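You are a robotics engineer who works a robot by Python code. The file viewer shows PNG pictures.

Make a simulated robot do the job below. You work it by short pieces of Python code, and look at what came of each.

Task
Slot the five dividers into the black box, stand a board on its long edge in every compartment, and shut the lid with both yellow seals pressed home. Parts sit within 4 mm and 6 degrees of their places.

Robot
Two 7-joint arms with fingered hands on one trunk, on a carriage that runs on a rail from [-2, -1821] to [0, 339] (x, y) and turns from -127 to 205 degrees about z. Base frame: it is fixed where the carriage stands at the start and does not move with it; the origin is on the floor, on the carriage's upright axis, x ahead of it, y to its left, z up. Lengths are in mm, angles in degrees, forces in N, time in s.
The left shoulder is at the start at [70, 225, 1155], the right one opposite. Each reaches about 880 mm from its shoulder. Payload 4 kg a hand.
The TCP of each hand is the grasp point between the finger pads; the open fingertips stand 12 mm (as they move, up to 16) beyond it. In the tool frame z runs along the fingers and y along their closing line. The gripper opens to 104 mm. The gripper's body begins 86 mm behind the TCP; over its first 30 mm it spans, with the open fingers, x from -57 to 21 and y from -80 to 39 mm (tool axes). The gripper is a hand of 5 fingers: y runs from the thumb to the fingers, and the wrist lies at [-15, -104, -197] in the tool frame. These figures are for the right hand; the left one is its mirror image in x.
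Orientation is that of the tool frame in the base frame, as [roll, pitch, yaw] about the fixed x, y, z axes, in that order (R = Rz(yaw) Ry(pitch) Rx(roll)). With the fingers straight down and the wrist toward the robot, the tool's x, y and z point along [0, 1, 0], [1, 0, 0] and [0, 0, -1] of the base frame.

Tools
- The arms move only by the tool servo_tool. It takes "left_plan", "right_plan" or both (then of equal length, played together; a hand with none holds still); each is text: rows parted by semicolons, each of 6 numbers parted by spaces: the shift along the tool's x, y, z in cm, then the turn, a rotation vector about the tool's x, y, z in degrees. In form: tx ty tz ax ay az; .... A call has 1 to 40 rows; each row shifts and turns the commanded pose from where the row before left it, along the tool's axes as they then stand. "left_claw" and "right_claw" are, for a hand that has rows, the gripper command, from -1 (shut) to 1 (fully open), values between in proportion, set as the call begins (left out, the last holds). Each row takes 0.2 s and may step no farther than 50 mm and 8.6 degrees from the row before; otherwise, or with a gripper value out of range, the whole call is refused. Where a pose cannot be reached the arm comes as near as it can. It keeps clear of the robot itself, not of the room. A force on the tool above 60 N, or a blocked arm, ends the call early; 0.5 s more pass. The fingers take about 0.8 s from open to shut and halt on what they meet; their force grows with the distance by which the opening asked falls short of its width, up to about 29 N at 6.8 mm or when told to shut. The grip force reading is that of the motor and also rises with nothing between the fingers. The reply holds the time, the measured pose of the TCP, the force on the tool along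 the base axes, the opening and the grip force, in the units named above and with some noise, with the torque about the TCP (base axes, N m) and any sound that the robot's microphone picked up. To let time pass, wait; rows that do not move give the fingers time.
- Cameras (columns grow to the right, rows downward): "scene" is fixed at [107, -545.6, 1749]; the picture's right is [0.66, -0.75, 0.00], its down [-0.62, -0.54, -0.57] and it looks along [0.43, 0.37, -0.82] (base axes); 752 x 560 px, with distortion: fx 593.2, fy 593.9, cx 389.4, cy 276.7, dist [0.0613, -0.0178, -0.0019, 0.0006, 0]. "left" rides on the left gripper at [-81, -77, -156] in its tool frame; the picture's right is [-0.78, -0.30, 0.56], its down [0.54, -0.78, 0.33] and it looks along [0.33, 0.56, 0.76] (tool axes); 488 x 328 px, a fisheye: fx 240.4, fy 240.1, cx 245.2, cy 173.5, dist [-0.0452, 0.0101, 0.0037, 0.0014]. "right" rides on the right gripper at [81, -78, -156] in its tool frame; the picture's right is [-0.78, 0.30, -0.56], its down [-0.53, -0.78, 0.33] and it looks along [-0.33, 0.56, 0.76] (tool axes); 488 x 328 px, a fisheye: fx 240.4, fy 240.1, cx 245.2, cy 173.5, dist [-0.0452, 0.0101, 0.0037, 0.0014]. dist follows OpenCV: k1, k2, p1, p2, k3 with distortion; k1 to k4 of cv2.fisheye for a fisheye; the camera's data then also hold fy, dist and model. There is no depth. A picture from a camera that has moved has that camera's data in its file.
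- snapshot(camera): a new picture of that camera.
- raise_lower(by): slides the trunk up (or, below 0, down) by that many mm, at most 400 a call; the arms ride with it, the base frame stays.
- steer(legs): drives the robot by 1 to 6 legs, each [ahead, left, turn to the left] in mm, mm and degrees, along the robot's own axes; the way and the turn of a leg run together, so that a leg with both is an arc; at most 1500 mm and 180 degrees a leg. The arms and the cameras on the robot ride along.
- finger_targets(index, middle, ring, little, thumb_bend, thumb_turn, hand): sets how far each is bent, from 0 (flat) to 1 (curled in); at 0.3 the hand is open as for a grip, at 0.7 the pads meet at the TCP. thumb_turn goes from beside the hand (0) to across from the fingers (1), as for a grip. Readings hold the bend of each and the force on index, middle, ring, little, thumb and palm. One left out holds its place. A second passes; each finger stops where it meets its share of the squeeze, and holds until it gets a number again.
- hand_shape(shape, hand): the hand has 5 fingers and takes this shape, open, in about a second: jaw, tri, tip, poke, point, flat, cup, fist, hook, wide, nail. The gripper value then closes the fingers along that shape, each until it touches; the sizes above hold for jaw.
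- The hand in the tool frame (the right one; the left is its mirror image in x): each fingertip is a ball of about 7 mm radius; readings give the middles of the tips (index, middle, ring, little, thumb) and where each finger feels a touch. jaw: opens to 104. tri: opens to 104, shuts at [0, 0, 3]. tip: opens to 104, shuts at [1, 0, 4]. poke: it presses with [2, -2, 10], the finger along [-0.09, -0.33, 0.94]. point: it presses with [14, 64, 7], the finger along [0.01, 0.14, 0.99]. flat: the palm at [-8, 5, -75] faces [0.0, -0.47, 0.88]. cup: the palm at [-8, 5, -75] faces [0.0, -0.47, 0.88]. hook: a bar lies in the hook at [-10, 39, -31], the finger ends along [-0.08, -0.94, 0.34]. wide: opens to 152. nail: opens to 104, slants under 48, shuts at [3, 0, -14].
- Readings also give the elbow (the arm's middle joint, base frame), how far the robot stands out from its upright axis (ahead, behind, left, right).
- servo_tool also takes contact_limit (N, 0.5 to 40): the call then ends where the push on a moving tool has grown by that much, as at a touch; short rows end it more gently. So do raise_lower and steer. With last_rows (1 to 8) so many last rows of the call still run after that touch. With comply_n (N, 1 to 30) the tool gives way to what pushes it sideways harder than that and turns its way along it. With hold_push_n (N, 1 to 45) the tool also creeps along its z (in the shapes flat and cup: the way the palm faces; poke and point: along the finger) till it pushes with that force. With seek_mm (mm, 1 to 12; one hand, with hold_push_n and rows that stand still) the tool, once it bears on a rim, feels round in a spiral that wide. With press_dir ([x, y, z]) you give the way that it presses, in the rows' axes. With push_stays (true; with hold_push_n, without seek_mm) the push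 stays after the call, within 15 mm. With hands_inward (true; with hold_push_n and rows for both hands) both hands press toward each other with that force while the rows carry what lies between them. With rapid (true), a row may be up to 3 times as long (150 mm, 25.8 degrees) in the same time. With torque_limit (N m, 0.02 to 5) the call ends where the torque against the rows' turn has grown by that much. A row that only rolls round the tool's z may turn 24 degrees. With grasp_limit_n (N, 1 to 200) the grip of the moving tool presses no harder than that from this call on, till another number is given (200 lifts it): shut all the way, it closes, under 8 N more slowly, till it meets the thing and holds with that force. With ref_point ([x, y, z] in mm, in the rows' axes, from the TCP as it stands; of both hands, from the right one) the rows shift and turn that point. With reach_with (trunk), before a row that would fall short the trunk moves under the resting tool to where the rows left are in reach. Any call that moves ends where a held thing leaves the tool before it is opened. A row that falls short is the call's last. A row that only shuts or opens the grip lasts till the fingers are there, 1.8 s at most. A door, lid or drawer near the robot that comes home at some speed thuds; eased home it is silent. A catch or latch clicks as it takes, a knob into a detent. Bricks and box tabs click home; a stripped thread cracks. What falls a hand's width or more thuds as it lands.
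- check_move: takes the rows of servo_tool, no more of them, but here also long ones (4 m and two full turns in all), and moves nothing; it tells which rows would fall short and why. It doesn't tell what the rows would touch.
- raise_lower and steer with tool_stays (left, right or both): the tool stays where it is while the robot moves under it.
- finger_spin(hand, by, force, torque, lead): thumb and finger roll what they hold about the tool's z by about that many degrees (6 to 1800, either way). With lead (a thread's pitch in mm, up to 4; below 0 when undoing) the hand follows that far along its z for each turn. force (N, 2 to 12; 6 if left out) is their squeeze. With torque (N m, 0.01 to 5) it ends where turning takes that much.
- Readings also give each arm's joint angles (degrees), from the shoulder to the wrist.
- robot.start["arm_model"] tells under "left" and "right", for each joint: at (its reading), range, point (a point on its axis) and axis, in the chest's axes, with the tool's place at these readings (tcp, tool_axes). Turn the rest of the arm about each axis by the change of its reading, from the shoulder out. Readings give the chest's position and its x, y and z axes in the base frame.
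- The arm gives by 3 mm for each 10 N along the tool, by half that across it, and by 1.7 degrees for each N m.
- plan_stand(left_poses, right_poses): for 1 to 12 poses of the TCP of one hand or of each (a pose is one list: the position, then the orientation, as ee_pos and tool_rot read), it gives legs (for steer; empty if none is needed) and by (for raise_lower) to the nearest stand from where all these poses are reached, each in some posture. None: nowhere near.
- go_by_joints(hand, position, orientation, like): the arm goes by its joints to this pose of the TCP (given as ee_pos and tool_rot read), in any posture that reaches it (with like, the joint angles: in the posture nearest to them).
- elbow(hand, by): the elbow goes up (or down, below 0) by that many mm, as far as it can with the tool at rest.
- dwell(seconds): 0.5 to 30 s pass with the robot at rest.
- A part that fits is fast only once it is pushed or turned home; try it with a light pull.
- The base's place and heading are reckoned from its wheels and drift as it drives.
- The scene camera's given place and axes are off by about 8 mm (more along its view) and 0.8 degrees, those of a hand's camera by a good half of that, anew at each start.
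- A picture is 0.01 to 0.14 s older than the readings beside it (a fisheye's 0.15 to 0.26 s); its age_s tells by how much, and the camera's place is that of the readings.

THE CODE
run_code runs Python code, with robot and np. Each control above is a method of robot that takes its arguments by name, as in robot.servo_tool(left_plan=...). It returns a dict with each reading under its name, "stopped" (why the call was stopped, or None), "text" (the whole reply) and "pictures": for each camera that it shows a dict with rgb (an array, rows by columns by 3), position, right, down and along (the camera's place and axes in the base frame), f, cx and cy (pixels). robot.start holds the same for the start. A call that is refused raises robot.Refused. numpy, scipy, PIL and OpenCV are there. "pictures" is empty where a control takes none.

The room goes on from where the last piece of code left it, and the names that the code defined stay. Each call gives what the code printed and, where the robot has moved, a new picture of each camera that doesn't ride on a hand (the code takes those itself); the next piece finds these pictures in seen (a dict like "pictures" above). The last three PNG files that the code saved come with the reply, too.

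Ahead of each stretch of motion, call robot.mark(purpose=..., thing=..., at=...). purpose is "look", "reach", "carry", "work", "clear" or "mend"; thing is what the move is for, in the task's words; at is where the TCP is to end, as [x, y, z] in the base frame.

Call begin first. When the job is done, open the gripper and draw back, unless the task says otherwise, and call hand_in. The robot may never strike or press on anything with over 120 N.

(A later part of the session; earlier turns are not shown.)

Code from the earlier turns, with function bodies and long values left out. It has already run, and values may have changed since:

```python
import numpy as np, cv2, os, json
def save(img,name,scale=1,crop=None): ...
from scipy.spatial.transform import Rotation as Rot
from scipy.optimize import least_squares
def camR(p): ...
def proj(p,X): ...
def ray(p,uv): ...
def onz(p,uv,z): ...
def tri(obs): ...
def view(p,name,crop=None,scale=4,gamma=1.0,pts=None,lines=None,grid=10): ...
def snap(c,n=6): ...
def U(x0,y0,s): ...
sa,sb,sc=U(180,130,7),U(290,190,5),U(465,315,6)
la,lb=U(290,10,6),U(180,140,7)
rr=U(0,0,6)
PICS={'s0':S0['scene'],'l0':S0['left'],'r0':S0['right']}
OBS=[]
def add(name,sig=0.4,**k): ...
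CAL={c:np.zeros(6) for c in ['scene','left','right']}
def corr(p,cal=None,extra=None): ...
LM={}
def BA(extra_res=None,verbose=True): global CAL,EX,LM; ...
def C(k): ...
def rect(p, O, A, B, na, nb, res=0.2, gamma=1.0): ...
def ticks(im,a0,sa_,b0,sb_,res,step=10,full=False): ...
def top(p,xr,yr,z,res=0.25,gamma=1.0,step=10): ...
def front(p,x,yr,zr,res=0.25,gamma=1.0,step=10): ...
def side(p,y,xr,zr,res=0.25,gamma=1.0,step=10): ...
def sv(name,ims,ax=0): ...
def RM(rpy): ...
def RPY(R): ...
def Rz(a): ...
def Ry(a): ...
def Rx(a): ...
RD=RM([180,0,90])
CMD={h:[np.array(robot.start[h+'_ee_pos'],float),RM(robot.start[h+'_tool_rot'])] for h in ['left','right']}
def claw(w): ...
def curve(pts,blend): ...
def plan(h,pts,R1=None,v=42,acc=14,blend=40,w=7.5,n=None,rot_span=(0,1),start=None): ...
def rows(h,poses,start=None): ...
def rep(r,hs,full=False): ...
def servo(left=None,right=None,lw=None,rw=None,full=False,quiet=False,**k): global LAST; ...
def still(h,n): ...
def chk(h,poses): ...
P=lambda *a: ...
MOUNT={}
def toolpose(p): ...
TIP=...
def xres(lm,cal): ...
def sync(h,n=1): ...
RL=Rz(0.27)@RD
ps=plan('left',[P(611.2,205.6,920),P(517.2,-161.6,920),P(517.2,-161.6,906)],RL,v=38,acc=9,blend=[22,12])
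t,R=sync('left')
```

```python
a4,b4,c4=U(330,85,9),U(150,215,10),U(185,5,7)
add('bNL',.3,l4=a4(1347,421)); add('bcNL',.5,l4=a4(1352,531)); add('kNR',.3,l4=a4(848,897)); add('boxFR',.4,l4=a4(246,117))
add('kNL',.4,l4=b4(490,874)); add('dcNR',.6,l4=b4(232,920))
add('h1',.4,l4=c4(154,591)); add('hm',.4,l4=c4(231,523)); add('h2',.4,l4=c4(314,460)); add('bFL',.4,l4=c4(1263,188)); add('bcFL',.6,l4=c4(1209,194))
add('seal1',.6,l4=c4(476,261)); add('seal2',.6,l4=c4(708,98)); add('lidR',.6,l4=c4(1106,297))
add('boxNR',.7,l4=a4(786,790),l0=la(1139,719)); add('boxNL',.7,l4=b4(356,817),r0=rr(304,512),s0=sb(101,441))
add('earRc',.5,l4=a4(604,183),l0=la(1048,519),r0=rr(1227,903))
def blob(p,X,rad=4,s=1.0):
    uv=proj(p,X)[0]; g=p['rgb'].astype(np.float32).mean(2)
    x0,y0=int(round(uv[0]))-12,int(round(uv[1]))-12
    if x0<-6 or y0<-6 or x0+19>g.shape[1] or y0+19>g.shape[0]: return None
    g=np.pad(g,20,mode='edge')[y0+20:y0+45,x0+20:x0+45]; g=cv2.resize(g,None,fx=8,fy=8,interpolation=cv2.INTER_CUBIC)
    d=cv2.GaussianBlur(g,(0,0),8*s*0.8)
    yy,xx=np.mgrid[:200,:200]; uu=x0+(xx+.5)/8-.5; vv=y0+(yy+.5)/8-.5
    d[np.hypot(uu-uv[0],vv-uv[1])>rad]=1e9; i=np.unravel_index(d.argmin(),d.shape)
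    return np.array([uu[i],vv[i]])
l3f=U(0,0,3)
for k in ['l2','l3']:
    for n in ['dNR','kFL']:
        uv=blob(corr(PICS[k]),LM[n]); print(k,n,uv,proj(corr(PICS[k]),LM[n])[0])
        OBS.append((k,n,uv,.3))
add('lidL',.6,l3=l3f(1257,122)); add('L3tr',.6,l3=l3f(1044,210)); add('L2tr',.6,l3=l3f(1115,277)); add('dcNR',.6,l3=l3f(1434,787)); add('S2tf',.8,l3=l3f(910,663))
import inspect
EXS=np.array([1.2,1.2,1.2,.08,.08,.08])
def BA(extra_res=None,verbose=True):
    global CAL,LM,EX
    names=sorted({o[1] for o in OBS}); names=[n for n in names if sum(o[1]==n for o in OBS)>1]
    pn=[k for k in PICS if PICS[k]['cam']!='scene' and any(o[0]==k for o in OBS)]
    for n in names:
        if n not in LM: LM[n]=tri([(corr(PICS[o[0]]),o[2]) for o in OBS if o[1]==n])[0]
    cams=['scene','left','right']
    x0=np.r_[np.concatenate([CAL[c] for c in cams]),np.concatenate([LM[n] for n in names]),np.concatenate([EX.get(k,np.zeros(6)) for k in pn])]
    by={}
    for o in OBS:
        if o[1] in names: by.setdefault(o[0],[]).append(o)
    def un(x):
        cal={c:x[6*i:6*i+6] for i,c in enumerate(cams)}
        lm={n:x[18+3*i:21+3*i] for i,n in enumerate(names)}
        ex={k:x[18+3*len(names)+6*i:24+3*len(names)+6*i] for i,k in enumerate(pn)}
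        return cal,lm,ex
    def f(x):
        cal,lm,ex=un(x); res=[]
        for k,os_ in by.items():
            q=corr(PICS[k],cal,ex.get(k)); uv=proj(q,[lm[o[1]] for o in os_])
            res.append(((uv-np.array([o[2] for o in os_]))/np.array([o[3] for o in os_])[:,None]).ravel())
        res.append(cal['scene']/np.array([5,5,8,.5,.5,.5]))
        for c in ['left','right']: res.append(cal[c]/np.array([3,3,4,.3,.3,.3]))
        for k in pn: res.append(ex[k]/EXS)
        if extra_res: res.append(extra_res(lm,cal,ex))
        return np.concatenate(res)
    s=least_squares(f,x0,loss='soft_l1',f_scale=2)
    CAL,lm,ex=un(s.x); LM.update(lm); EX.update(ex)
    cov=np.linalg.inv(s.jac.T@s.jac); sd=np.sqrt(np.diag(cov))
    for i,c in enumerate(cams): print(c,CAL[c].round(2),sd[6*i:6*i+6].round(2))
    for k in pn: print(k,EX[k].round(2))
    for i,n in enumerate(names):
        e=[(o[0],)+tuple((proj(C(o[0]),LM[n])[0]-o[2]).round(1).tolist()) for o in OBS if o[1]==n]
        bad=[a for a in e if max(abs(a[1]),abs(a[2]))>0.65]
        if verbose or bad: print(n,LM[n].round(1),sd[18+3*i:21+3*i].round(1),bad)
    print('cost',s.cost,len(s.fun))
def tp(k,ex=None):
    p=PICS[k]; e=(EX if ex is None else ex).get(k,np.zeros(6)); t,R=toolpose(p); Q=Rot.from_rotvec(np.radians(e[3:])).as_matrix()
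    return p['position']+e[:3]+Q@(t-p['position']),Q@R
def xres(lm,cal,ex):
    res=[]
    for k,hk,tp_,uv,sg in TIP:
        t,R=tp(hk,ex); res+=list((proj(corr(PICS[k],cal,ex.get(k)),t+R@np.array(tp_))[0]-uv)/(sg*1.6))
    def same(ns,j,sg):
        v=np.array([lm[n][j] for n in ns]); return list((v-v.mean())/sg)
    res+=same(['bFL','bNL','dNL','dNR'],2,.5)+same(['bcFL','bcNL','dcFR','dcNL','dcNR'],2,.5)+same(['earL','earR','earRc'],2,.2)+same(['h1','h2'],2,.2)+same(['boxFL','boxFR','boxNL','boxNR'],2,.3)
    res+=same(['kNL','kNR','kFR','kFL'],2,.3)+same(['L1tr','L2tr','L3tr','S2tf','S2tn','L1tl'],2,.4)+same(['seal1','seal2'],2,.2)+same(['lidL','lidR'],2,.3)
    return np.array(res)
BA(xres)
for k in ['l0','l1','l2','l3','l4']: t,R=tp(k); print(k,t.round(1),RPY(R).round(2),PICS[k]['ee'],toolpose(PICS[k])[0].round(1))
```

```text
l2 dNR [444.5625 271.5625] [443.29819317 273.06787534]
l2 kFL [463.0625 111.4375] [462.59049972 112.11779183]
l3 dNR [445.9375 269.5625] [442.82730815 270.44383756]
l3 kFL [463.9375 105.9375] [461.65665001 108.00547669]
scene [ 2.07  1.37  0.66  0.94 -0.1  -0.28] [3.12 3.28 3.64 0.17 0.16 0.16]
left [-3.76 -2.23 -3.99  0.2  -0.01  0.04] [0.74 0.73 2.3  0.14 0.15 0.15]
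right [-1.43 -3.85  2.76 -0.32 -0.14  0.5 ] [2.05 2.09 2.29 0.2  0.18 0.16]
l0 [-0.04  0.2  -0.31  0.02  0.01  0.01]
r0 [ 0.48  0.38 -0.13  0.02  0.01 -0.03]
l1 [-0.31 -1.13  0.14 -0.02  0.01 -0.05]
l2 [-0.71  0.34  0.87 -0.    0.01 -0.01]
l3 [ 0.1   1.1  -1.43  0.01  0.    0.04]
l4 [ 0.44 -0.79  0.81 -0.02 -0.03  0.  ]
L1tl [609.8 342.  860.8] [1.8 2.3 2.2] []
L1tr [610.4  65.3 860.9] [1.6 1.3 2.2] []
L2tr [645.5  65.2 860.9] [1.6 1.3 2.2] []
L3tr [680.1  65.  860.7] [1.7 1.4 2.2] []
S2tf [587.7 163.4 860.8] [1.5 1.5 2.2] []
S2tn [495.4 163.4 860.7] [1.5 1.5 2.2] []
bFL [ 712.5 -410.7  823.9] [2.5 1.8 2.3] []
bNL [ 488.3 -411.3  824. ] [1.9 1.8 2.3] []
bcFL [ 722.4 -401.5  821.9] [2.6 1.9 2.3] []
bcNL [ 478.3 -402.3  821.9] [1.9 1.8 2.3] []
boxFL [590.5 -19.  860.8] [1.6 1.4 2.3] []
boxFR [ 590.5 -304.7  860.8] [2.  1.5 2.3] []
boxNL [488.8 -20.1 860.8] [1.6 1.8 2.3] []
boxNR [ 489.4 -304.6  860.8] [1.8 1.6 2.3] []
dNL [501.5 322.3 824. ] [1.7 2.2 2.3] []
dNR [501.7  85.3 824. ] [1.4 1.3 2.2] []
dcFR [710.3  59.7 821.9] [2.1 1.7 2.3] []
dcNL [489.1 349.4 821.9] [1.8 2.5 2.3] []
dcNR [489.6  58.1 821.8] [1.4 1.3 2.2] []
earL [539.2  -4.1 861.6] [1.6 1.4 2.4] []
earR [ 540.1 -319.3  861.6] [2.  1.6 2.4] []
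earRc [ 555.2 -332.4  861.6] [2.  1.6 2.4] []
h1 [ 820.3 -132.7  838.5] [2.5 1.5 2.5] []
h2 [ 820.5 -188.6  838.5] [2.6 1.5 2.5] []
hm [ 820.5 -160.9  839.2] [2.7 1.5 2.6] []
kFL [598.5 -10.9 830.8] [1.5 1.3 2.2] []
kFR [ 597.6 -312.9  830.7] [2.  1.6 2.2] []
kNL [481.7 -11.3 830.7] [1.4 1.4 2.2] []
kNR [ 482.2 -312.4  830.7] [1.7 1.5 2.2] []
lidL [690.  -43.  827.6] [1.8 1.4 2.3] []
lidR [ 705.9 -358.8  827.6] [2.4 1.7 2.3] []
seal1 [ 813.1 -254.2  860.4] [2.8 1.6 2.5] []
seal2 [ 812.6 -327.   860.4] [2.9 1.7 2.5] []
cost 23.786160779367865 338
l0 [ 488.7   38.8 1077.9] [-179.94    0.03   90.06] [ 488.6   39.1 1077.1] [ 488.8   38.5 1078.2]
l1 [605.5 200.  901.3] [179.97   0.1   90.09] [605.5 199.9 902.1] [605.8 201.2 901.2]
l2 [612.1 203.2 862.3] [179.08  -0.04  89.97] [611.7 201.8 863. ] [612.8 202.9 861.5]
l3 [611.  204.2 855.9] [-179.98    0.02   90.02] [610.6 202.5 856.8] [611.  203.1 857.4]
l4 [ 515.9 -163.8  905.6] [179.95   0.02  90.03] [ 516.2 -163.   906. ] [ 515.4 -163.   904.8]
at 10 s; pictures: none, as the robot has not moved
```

```python
CMD['left']=[P(516.6,-163.4,905.9),Rz(0.0)@RD]
# r4 camera: same true place as r0 (arm unmoved); check by blobs
def locate(k,names,rad=3.5,prior=None,verbose=True,sig=(1.2,.06)):
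    p=PICS[k]; e=np.zeros(6) if prior is None else prior.copy(); e0=e.copy()
    for it in range(2):
        q=corr(p,None,e); ob=[(n,blob(q,LM[n],rad if it==0 else 2)) for n in names]; ob=[o for o in ob if o[1] is not None]
        def f(x):
            return np.r_[((proj(corr(p,None,x),[LM[n] for n,_ in ob])-np.array([u for _,u in ob]))/.3).ravel(),(x-e0)/np.repeat(sig,3)]
        s=least_squares(f,e,loss='soft_l1'); e=s.x
    EX[k]=e
    if verbose: print(k,e.round(2),{n:(s.fun[2*i:2*i+2]*.3).round(1).tolist() for i,(n,_) in enumerate(ob)})
locate('r4',['kNL','kNR','kFR','bFL','bNL','h1','h2','dNR'],prior=np.r_[PICS['r0']['position']+EX['r0'][:3]-PICS['r4']['position'],EX['r0'][3:]])
print(C('r4')['position'],C('r0')['position'])
def boxsil(cen,R,dims,cp):
    # silhouette edges of a box, as (A,B,inner point)
    h=np.array(dims)/2; c=R.T@(cp-cen); vis=lambda a,s:s*c[a]>h[a]; out=[]
    for a in range(3):
        b,d=[i for i in range(3) if i!=a]
        for sb_ in(-1,1):
            for sd in(-1,1):
                if vis(b,sb_)!=vis(d,sd):
                    A=np.zeros(3);A[b]=sb_*h[b];A[d]=sd*h[d];B=A.copy();A[a]=-h[a];B[a]=h[a]
                    out.append((a,A/h,B/h))
    return out
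def samp(ch,uv): 
    from scipy.ndimage import map_coordinates
    return map_coordinates(ch,[uv[...,1],uv[...,0]],order=3,mode='nearest',prefilter=False)
def brown(p):
    from scipy.ndimage import spline_filter
    if '_br' not in p:
        g=p['rgb'].astype(float); p['_br']=spline_filter(g[...,0]-g[...,2])
    return p['_br']
def fitdiv(keys,cen,rv,dims,Rb=np.eye(3),prior=(3,3,1.5,1,4,1),rad=3.0,free_dims=(.2,.3,.3),show=True,cen0=None,rv0=None):
    x=np.r_[cen,rv,dims,np.zeros(len(keys))].astype(float); xp=x.copy()
    if cen0 is not None: xp[:3]=cen0
    if rv0 is not None: xp[3:6]=rv0
    cams=[C(k) for k in keys]
    def W(x,N): return x[:3]+(N*x[6:9]/2)@(Rot.from_rotvec(np.radians(x[3:6])).as_matrix()@Rb).T
    for it in range(4):
        M=[]; R=Rot.from_rotvec(np.radians(x[3:6])).as_matrix()@Rb; rd=rad if it<2 else 1.6
        for i,(k,q) in enumerate(zip(keys,cams)):
            ch=brown(PICS[k]); H,Wd=ch.shape; Ns=[];us=[];ns=[]
            for a,A,B in boxsil(x[:3],R,x[6:9],q['position']):
                if a==0: continue
                n=int(x[6+a]/2.0); t=np.linspace(2.5/x[6+a],1-2.5/x[6+a],n)[:,None]; N=A+(B-A)*t
                uv=proj(q,W(x,N)); tg=proj(q,W(x,N+(B-A)*1e-3))-uv; tg/=np.linalg.norm(tg,axis=1)[:,None]; nr=np.c_[-tg[:,1],tg[:,0]]
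                Ni=N.copy(); Ni[:,3-a]*=0.8; Ni[:,0]=0; sg=np.sign(((uv-proj(q,W(x,Ni)))*nr).sum(1)); nr*=sg[:,None]
                s=np.arange(-rd-2.5,rd+2.51,.1); pr=samp(ch,uv[:,None]+nr[:,None]*s[None,:,None])
                g=pr[:,:-10]-pr[:,10:]; sc_=s[5:-5]; g[:,np.abs(sc_)>rd]=-1e9; j=g.argmax(1); ii=np.arange(n)
                ins=pr[ii,np.clip(j+5-20,0,len(s)-1)]; outs=pr[ii,np.clip(j+5+20,0,len(s)-1)]
                ok=(ins>22)&(outs<12)&(ins-outs>28)&(np.abs(sc_[j])<rd-.15)&(uv[:,0]>3)&(uv[:,0]<Wd-4)&(uv[:,1]>3)&(uv[:,1]<H-4)
                Ns.append(N[ok]); us.append((uv+nr*sc_[j][:,None])[ok]); ns.append(nr[ok])
            M.append([np.concatenate(z) for z in (Ns,us,ns)])
        def f(x):
            r=[(((proj(q,W(x,N))-u)*n).sum(1)+x[9+i])/.6 for i,(q,(N,u,n)) in enumerate(zip(cams,M)) if len(N)]
            return np.concatenate(r+[(x[:6]-xp[:6])/prior,(x[6:9]-xp[6:9])/free_dims,x[9:]/.3])
        s_=least_squares(f,x,loss='cauchy',f_scale=1.0); x=s_.x
    sd=np.sqrt(np.diag(np.linalg.inv(s_.jac.T@s_.jac)))
    print('cen',x[:3].round(2),sd[:3].round(2),'rot',x[3:6].round(2),sd[3:6].round(2),'dims',x[6:9].round(2),'bias',x[9:].round(2),'n',[len(m[0]) for m in M],'rms',np.round(np.median(np.abs(s_.fun))*.6*1.48,2))
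    print('bottom ends',W(x,np.array([[0,1,-1],[0,-1,-1.]])).round(2).tolist(),'top ends',W(x,np.array([[0,1,1],[0,-1,1.]])).round(2).tolist())
    if show:
        ims=[]
        for k,q,(N,u,n) in zip(keys,cams,M):
            cs=proj(q,W(x,np.array([[a,b,c] for a in(-1,1) for b in(-1,1) for c in(-1,1)],float)))
            x0,y0=np.maximum(np.floor(cs.min(0)).astype(int)-10,0); x1,y1=np.ceil(cs.max(0)).astype(int)+10; sc=min(6,int(1400/(x1-x0)))
            im=cv2.resize(PICS[k]['rgb'][y0:y1,x0:x1],None,fx=sc,fy=sc,interpolation=cv2.INTER_CUBIC); im=((im/255.)**.7*255).astype(np.uint8)
            T=lambda a:np.round(((a-[x0,y0]+.5)*sc-.5)*16).astype(np.int32)
            for a,A,B in boxsil(x[:3],R,x[6:9],q['position']):
                cv2.polylines(im,[T(proj(q,W(x,np.linspace(A,B,30))))],False,(0,255,0),1,cv2.LINE_AA,4)
            for a in u: cv2.circle(im,tuple(int(v) for v in T(a)),20,(255,0,255),-1,cv2.LINE_AA,4)
            ims.append(im)
        sv('fit.png',ims)
    return x
xf=fitdiv(['l4','r4','s4'],P(517,-162,891),P(0,3,0),P(3,277,38))
sv('a.png',[side(C(k),-297,(480,600),(815,870),0.17,0.5) for k in ['l4','l0']]+[side(C(k),-27,(480,600),(815,870),0.17,0.5) for k in ['l4','r0','s0']])
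sv('b.png',[top(C(k),(480,600),yr,860.8,0.17,0.5) for k,yr in [('l4',(-60,0)),('l4',(-330,-270)),('l1',(-60,0)),('s0',(-60,0))]],1)
```

```text
r4 [-0.02  0.18 -0.42  0.03  0.03 -0.07] {'kNL': [-1.7, -1.0], 'kNR': [-0.1, 0.0], 'kFR': [1.7, 1.0], 'bFL': [-0.0, 0.1], 'bNL': [-0.2, -0.3], 'h1': [-0.1, 0.0], 'h2': [0.1, 0.1], 'dNR': [0.2, 0.1]}
[ 308.88261339 -269.66629327 1213.4632738 ] [ 309.27723426 -269.57439062 1213.65542294]
cen [ 515.07 -164.25  893.78] [0.27 0.4  0.55] rot [ 1.82  4.6  -0.21] [0.26 0.87 0.14] dims [  2.98 277.01  38.02] bias [-0.25  0.08  0.04] n [183, 210, 58] rms 0.19
bottom ends [[514.23, -25.21, 879.21], [512.86, -302.08, 870.47]] top ends [[517.27, -26.42, 917.09], [515.91, -303.29, 908.34]]
at 10 s; pictures: a.png, b.png
```

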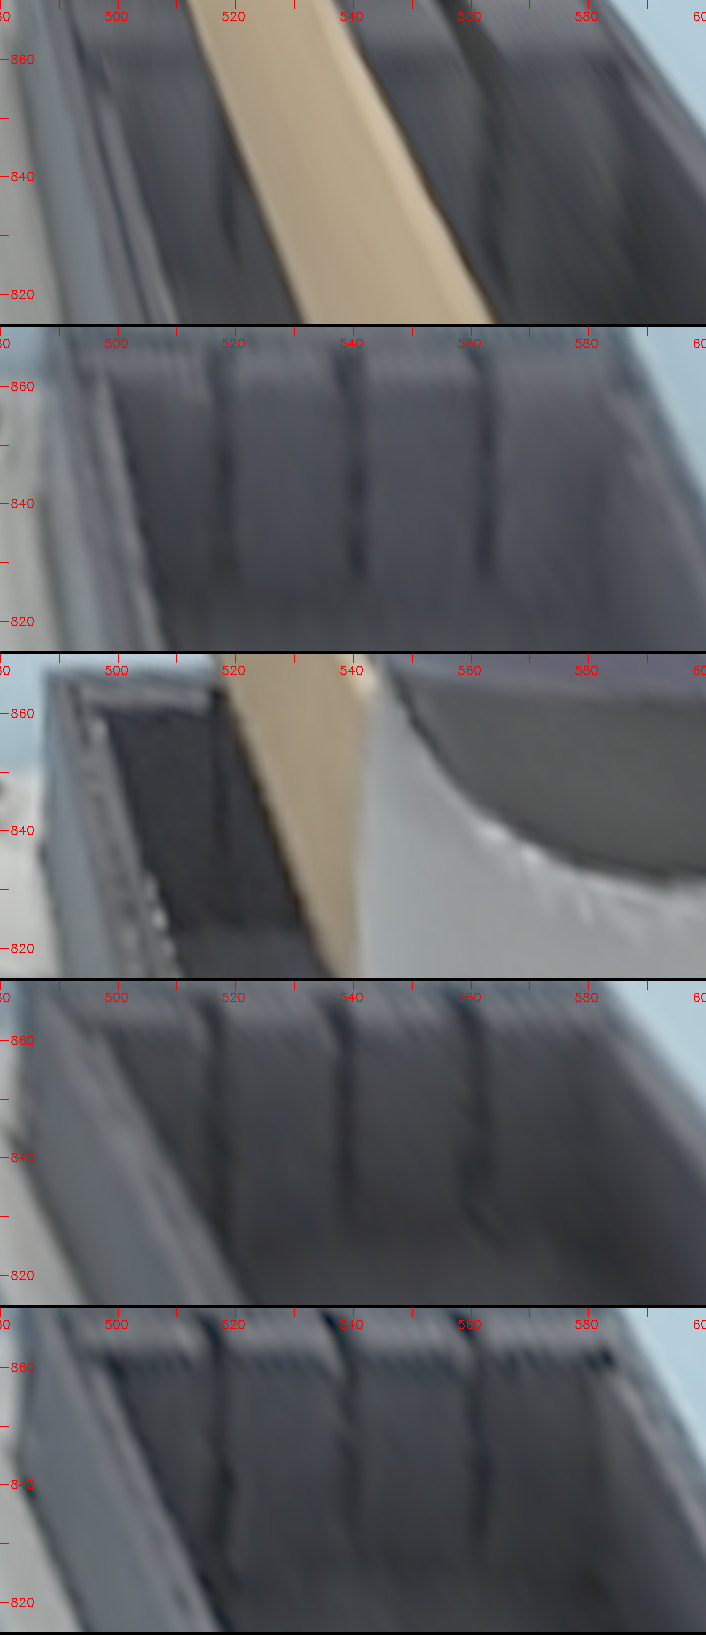

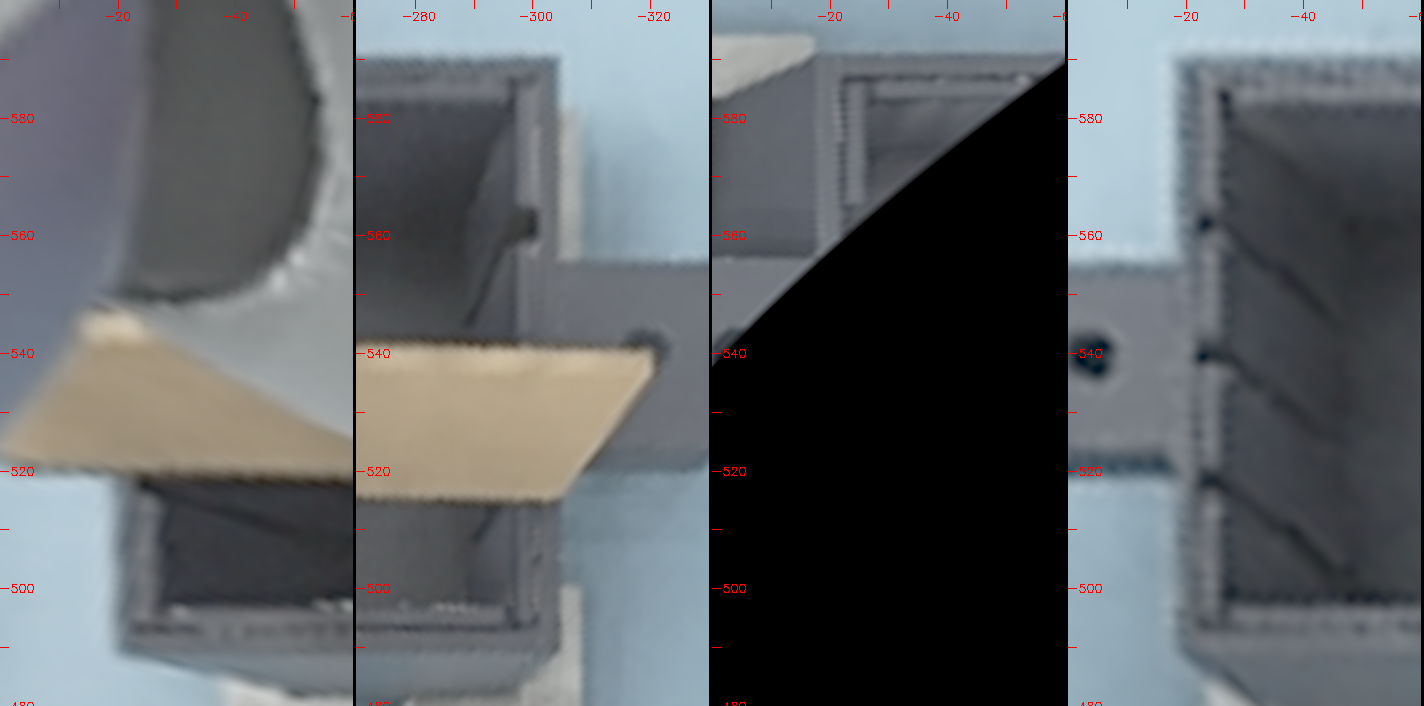

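View /workdir/runs/start0/fit.png

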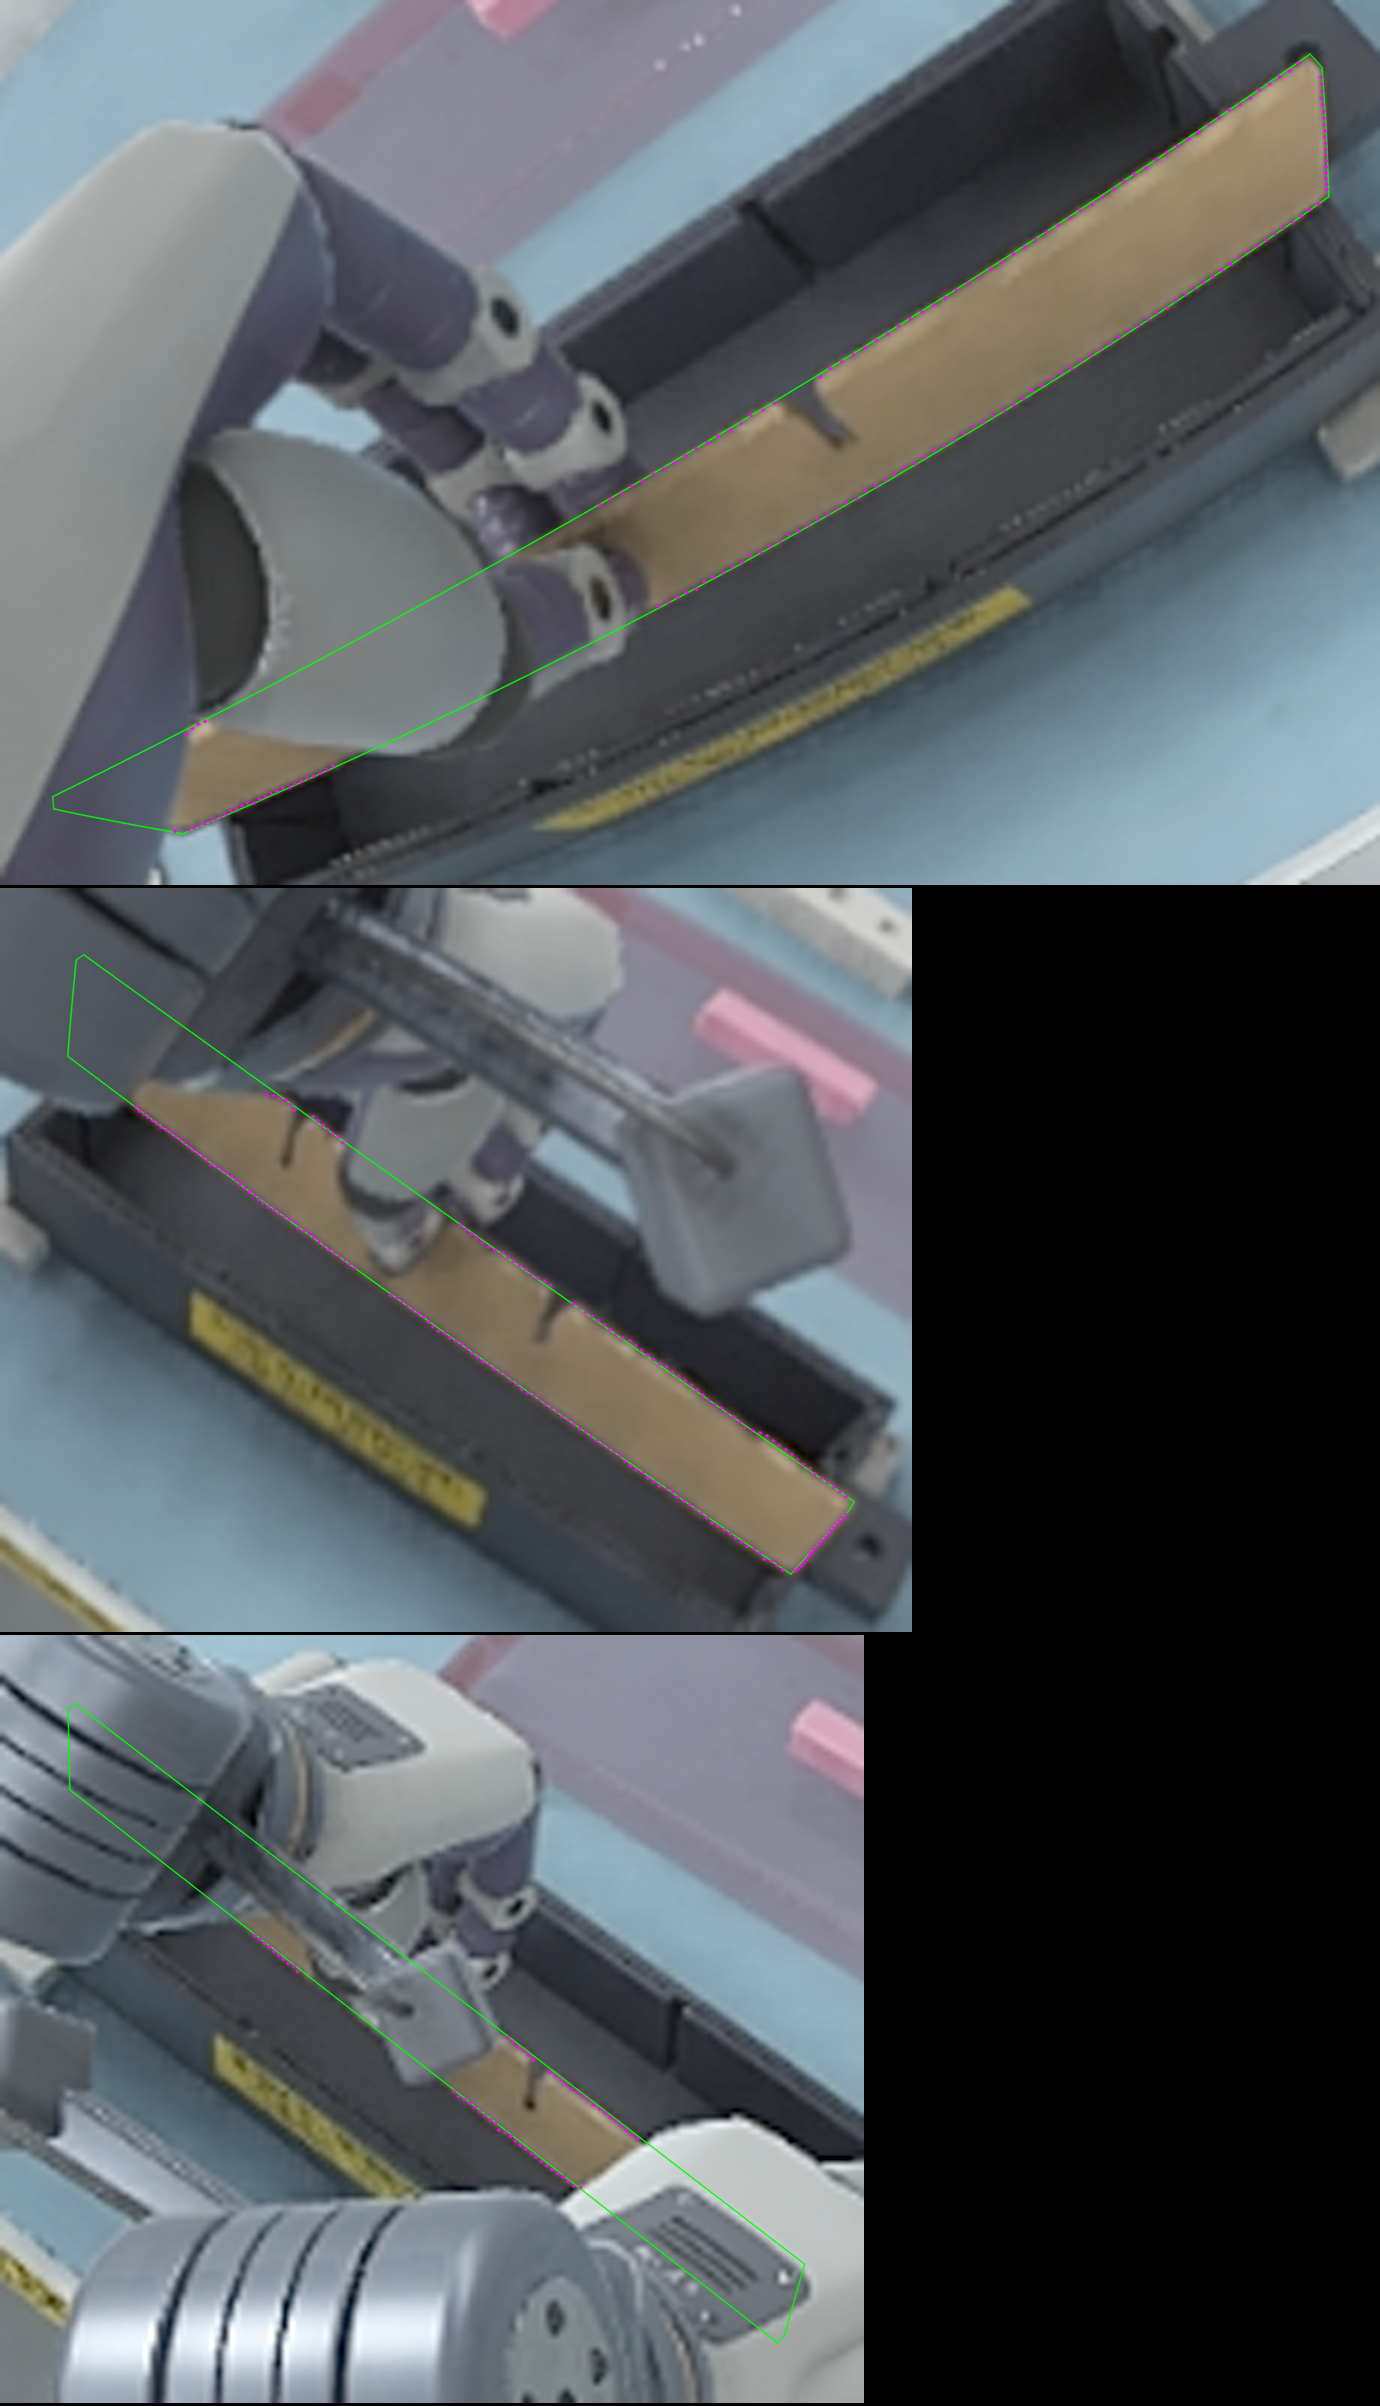

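```python
x3=fitdiv(['l3','s3'],P(611,203.6,841.9),P(0,3,0),P(3,277,38),show=False)
x3=fitdiv(['l1','s1'],P(610,203.6,841.9),P(0,0,0),P(3,277,38),show=False)
for keys in [['l4'],['l4','r4'],['l4','r4','s4']]:
    fitdiv(keys,xf[:3],xf[3:6],P(3,277,38),show=False,prior=(5,5,5,3,6,3))
sv('a.png',[front(C(k),515,(-320,0),(860,930),0.22,0.7) for k in ['l4','r4','s4']])
```

```text
cen [610.33 204.44 843.87] [0.29 0.42 0.64] rot [-0.06  4.34 -0.15] [0.24 1.09 0.12] dims [  3.01 277.06  37.99] bias [-0.13 -0.22] n [104, 98] rms 0.16
bottom ends [[609.26, 342.95, 824.76], [608.53, 65.89, 825.09]] top ends [[612.14, 342.99, 862.64], [611.41, 65.92, 862.98]]
cen [609.36 204.06 843.09] [0.22 0.35 0.53] rot [-0.22 -0.52  0.07] [0.26 0.59 0.11] dims [  2.99 277.06  37.98] bias [-0.06 -0.09] n [169, 199] rms 0.13
bottom ends [[609.38, 342.52, 823.57], [609.69, 65.46, 824.63]] top ends [[609.03, 342.67, 861.55], [609.34, 65.6, 862.61]]
cen [ 514.97 -163.5   894.13] [0.74 1.18 1.72] rot [ 1.46  3.78 -0.39] [0.72 1.04 0.33] dims [  2.99 277.    37.99] bias [-0.01] n [183] rms 0.17
bottom ends [[514.78, -24.56, 878.68], [512.65, -301.47, 871.68]] top ends [[517.29, -25.54, 916.57], [515.15, -302.45, 909.57]]
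cen [ 515.07 -164.17  893.86] [0.27 0.41 0.54] rot [ 1.82  4.46 -0.22] [0.26 0.88 0.14] dims [  2.96 277.    37.97] bias [-0.18  0.12] n [182, 209] rms 0.16
bottom ends [[514.3, -25.13, 879.32], [512.89, -301.99, 870.57]] top ends [[517.25, -26.34, 917.15], [515.84, -303.2, 908.4]]
cen [ 514.98 -164.28  893.95] [0.28 0.41 0.54] rot [ 1.86  4.77 -0.19] [0.26 0.9  0.14] dims [  2.98 277.    38.02] bias [-0.31  0.06  0.01] n [183, 210, 58] rms 0.18
bottom ends [[514.05, -25.23, 879.48], [512.76, -302.09, 870.54]] top ends [[517.21, -26.47, 917.35], [515.92, -303.32, 908.41]]
at 10 s; pictures: a.png
```

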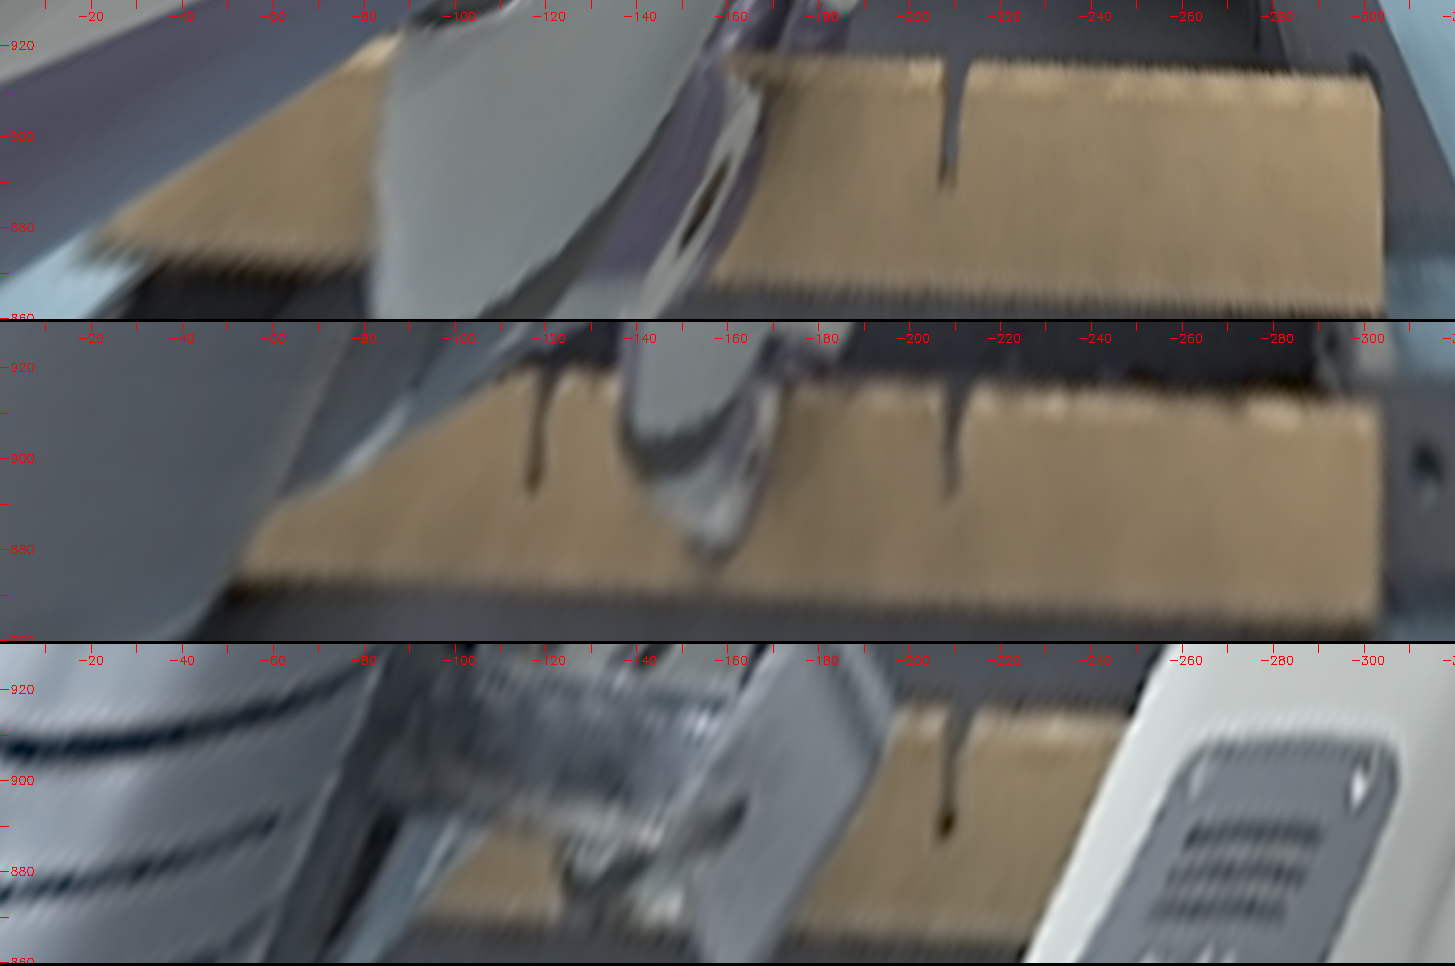

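```python
RV=lambda v:Rot.from_rotvec(np.radians(v)).as_matrix()
BYAW=0.12; BC=P(539.85,-162.0,0)
def boxpt(dx,dy,z): return BC+Rz(BYAW)@P(dx,dy,0)+P(0,0,z)
def retarget(h,cen,Robj,cen1,Robj1):
    Q=Robj1@Robj.T; p,R=CMD[h]; return cen1+Q@(p-cen),Q@R
def tpose_cmd_prior(k):
    # extra that puts the camera where the commanded pose says
    p=PICS[k]; h=p['cam']; t,M=MOUNT[h]; pc=CMD[h][0]+CMD[h][1]@t; Rc=M@CMD[h][1].T
    return np.r_[pc-p['position'],np.degrees(Rot.from_matrix(Rc.T@camR(p)).as_rotvec())]
p1,R1=retarget('left',P(515.03,-164.2,893.9),RV([1.83,4.5,-0.21]),boxpt(-22,0,864+19),Rz(BYAW))
print(p1,RPY(R1))
servo(left=plan('left',[p1],R1,n=3))
PICS['l5']=snap('left'); PICS['s5']=snap('scene'); PICS['r5']=snap('right')
e=tpose_cmd_prior('l5'); print(e.round(2))
locate('l5',['kNR','kNL','bNL','bFL','h1','h2'],prior=e,sig=(.7,.06))
RPOS=C('r0')['position']
def rprior(k): return np.r_[PICS['r0']['position']+EX['r0'][:3]-PICS[k]['position'],EX['r0'][3:]]
locate('r5',['kNR','bFL','bNL','h1','h2','dNR'],prior=rprior('r5'),sig=(.4,.05))
x5=fitdiv(['l5','r5','s5'],boxpt(-22,0,883),P(0,0,0.12),P(3,277,38))
view(PICS['l5'],'a.png',(330,75,470,205),9,0.55)
sv('b.png',[top(C(k),(480,600),yr,861,0.17,0.5) for k,yr in [('l5',(-60,0)),('l5',(-330,-270)),('r5',(-60,0)),('r5',(-330,-270))]],1)
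```

```text
[ 518.46873333 -160.85638774  895.05432574] [175.50182414   1.83636027  90.25799821]
t 11.3 stopped None []
left pos [ 515.6 -162.4  894.7] rot [175.7, 1.7, 90.2] d [-2.9 -1.5 -0.4] [ 0.14  0.2  -0.06] F [-0.1, -0.2, 0.3] T [0.01, 0.03, -0.01] w 0.0 gf 15.9
   ff [7.2, 6.5, 0.0, 0.1, 13.7, 0.0] tips [[-7.9, 6.4, 3.9], [9.4, 7.3, 3.8], [25.0, -5.7, -64.4], [37.4, -5.9, -70.5], [-0.4, -6.2, 2.9]] q [80.4, -4.5, -92.5, 89.8, 39.0, -90.5, 95.9]
   extra {'left_touch': [[-7.9, 2.2, 3.5], [8.8, 2.7, 2.9], None, None, [-0.9, -0.9, 3.6]], "left joints allow a turn about the tool's z of": [160.0, -50.0]}
[ 1.85  0.19  1.17 -0.14 -0.03  0.04]
l5 [ 0.77 -0.42 -0.51 -0.17  0.12  0.22] {'kNR': [0.1, -0.3], 'kNL': [0.1, 0.4], 'bFL': [-0.1, 0.1], 'h1': [-0.0, 0.3], 'h2': [0.2, 0.0]}
r5 [ 0.26  0.51  0.13  0.04  0.02 -0.04] {'kNR': [0.0, 0.0], 'bFL': [0.1, 0.0], 'bNL': [-0.1, 0.1], 'h1': [0.0, 0.1], 'h2': [0.1, 0.0], 'dNR': [-0.9, -1.5]}
cen [ 514.98 -160.68  884.91] [0.69 0.45 1.28] rot [-0.02 -0.58  0.26] [0.45 0.81 0.23] dims [  2.94 276.99  37.9 ] bias [-0.13  0.24  0.05] n [166, 139, 57] rms 0.26
bottom ends [[514.53, -22.19, 865.9], [515.81, -299.18, 866.02]] top ends [[514.15, -22.18, 903.8], [515.42, -299.17, 903.92]]
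at 11 s; pictures: scene, a.png, b.png
```

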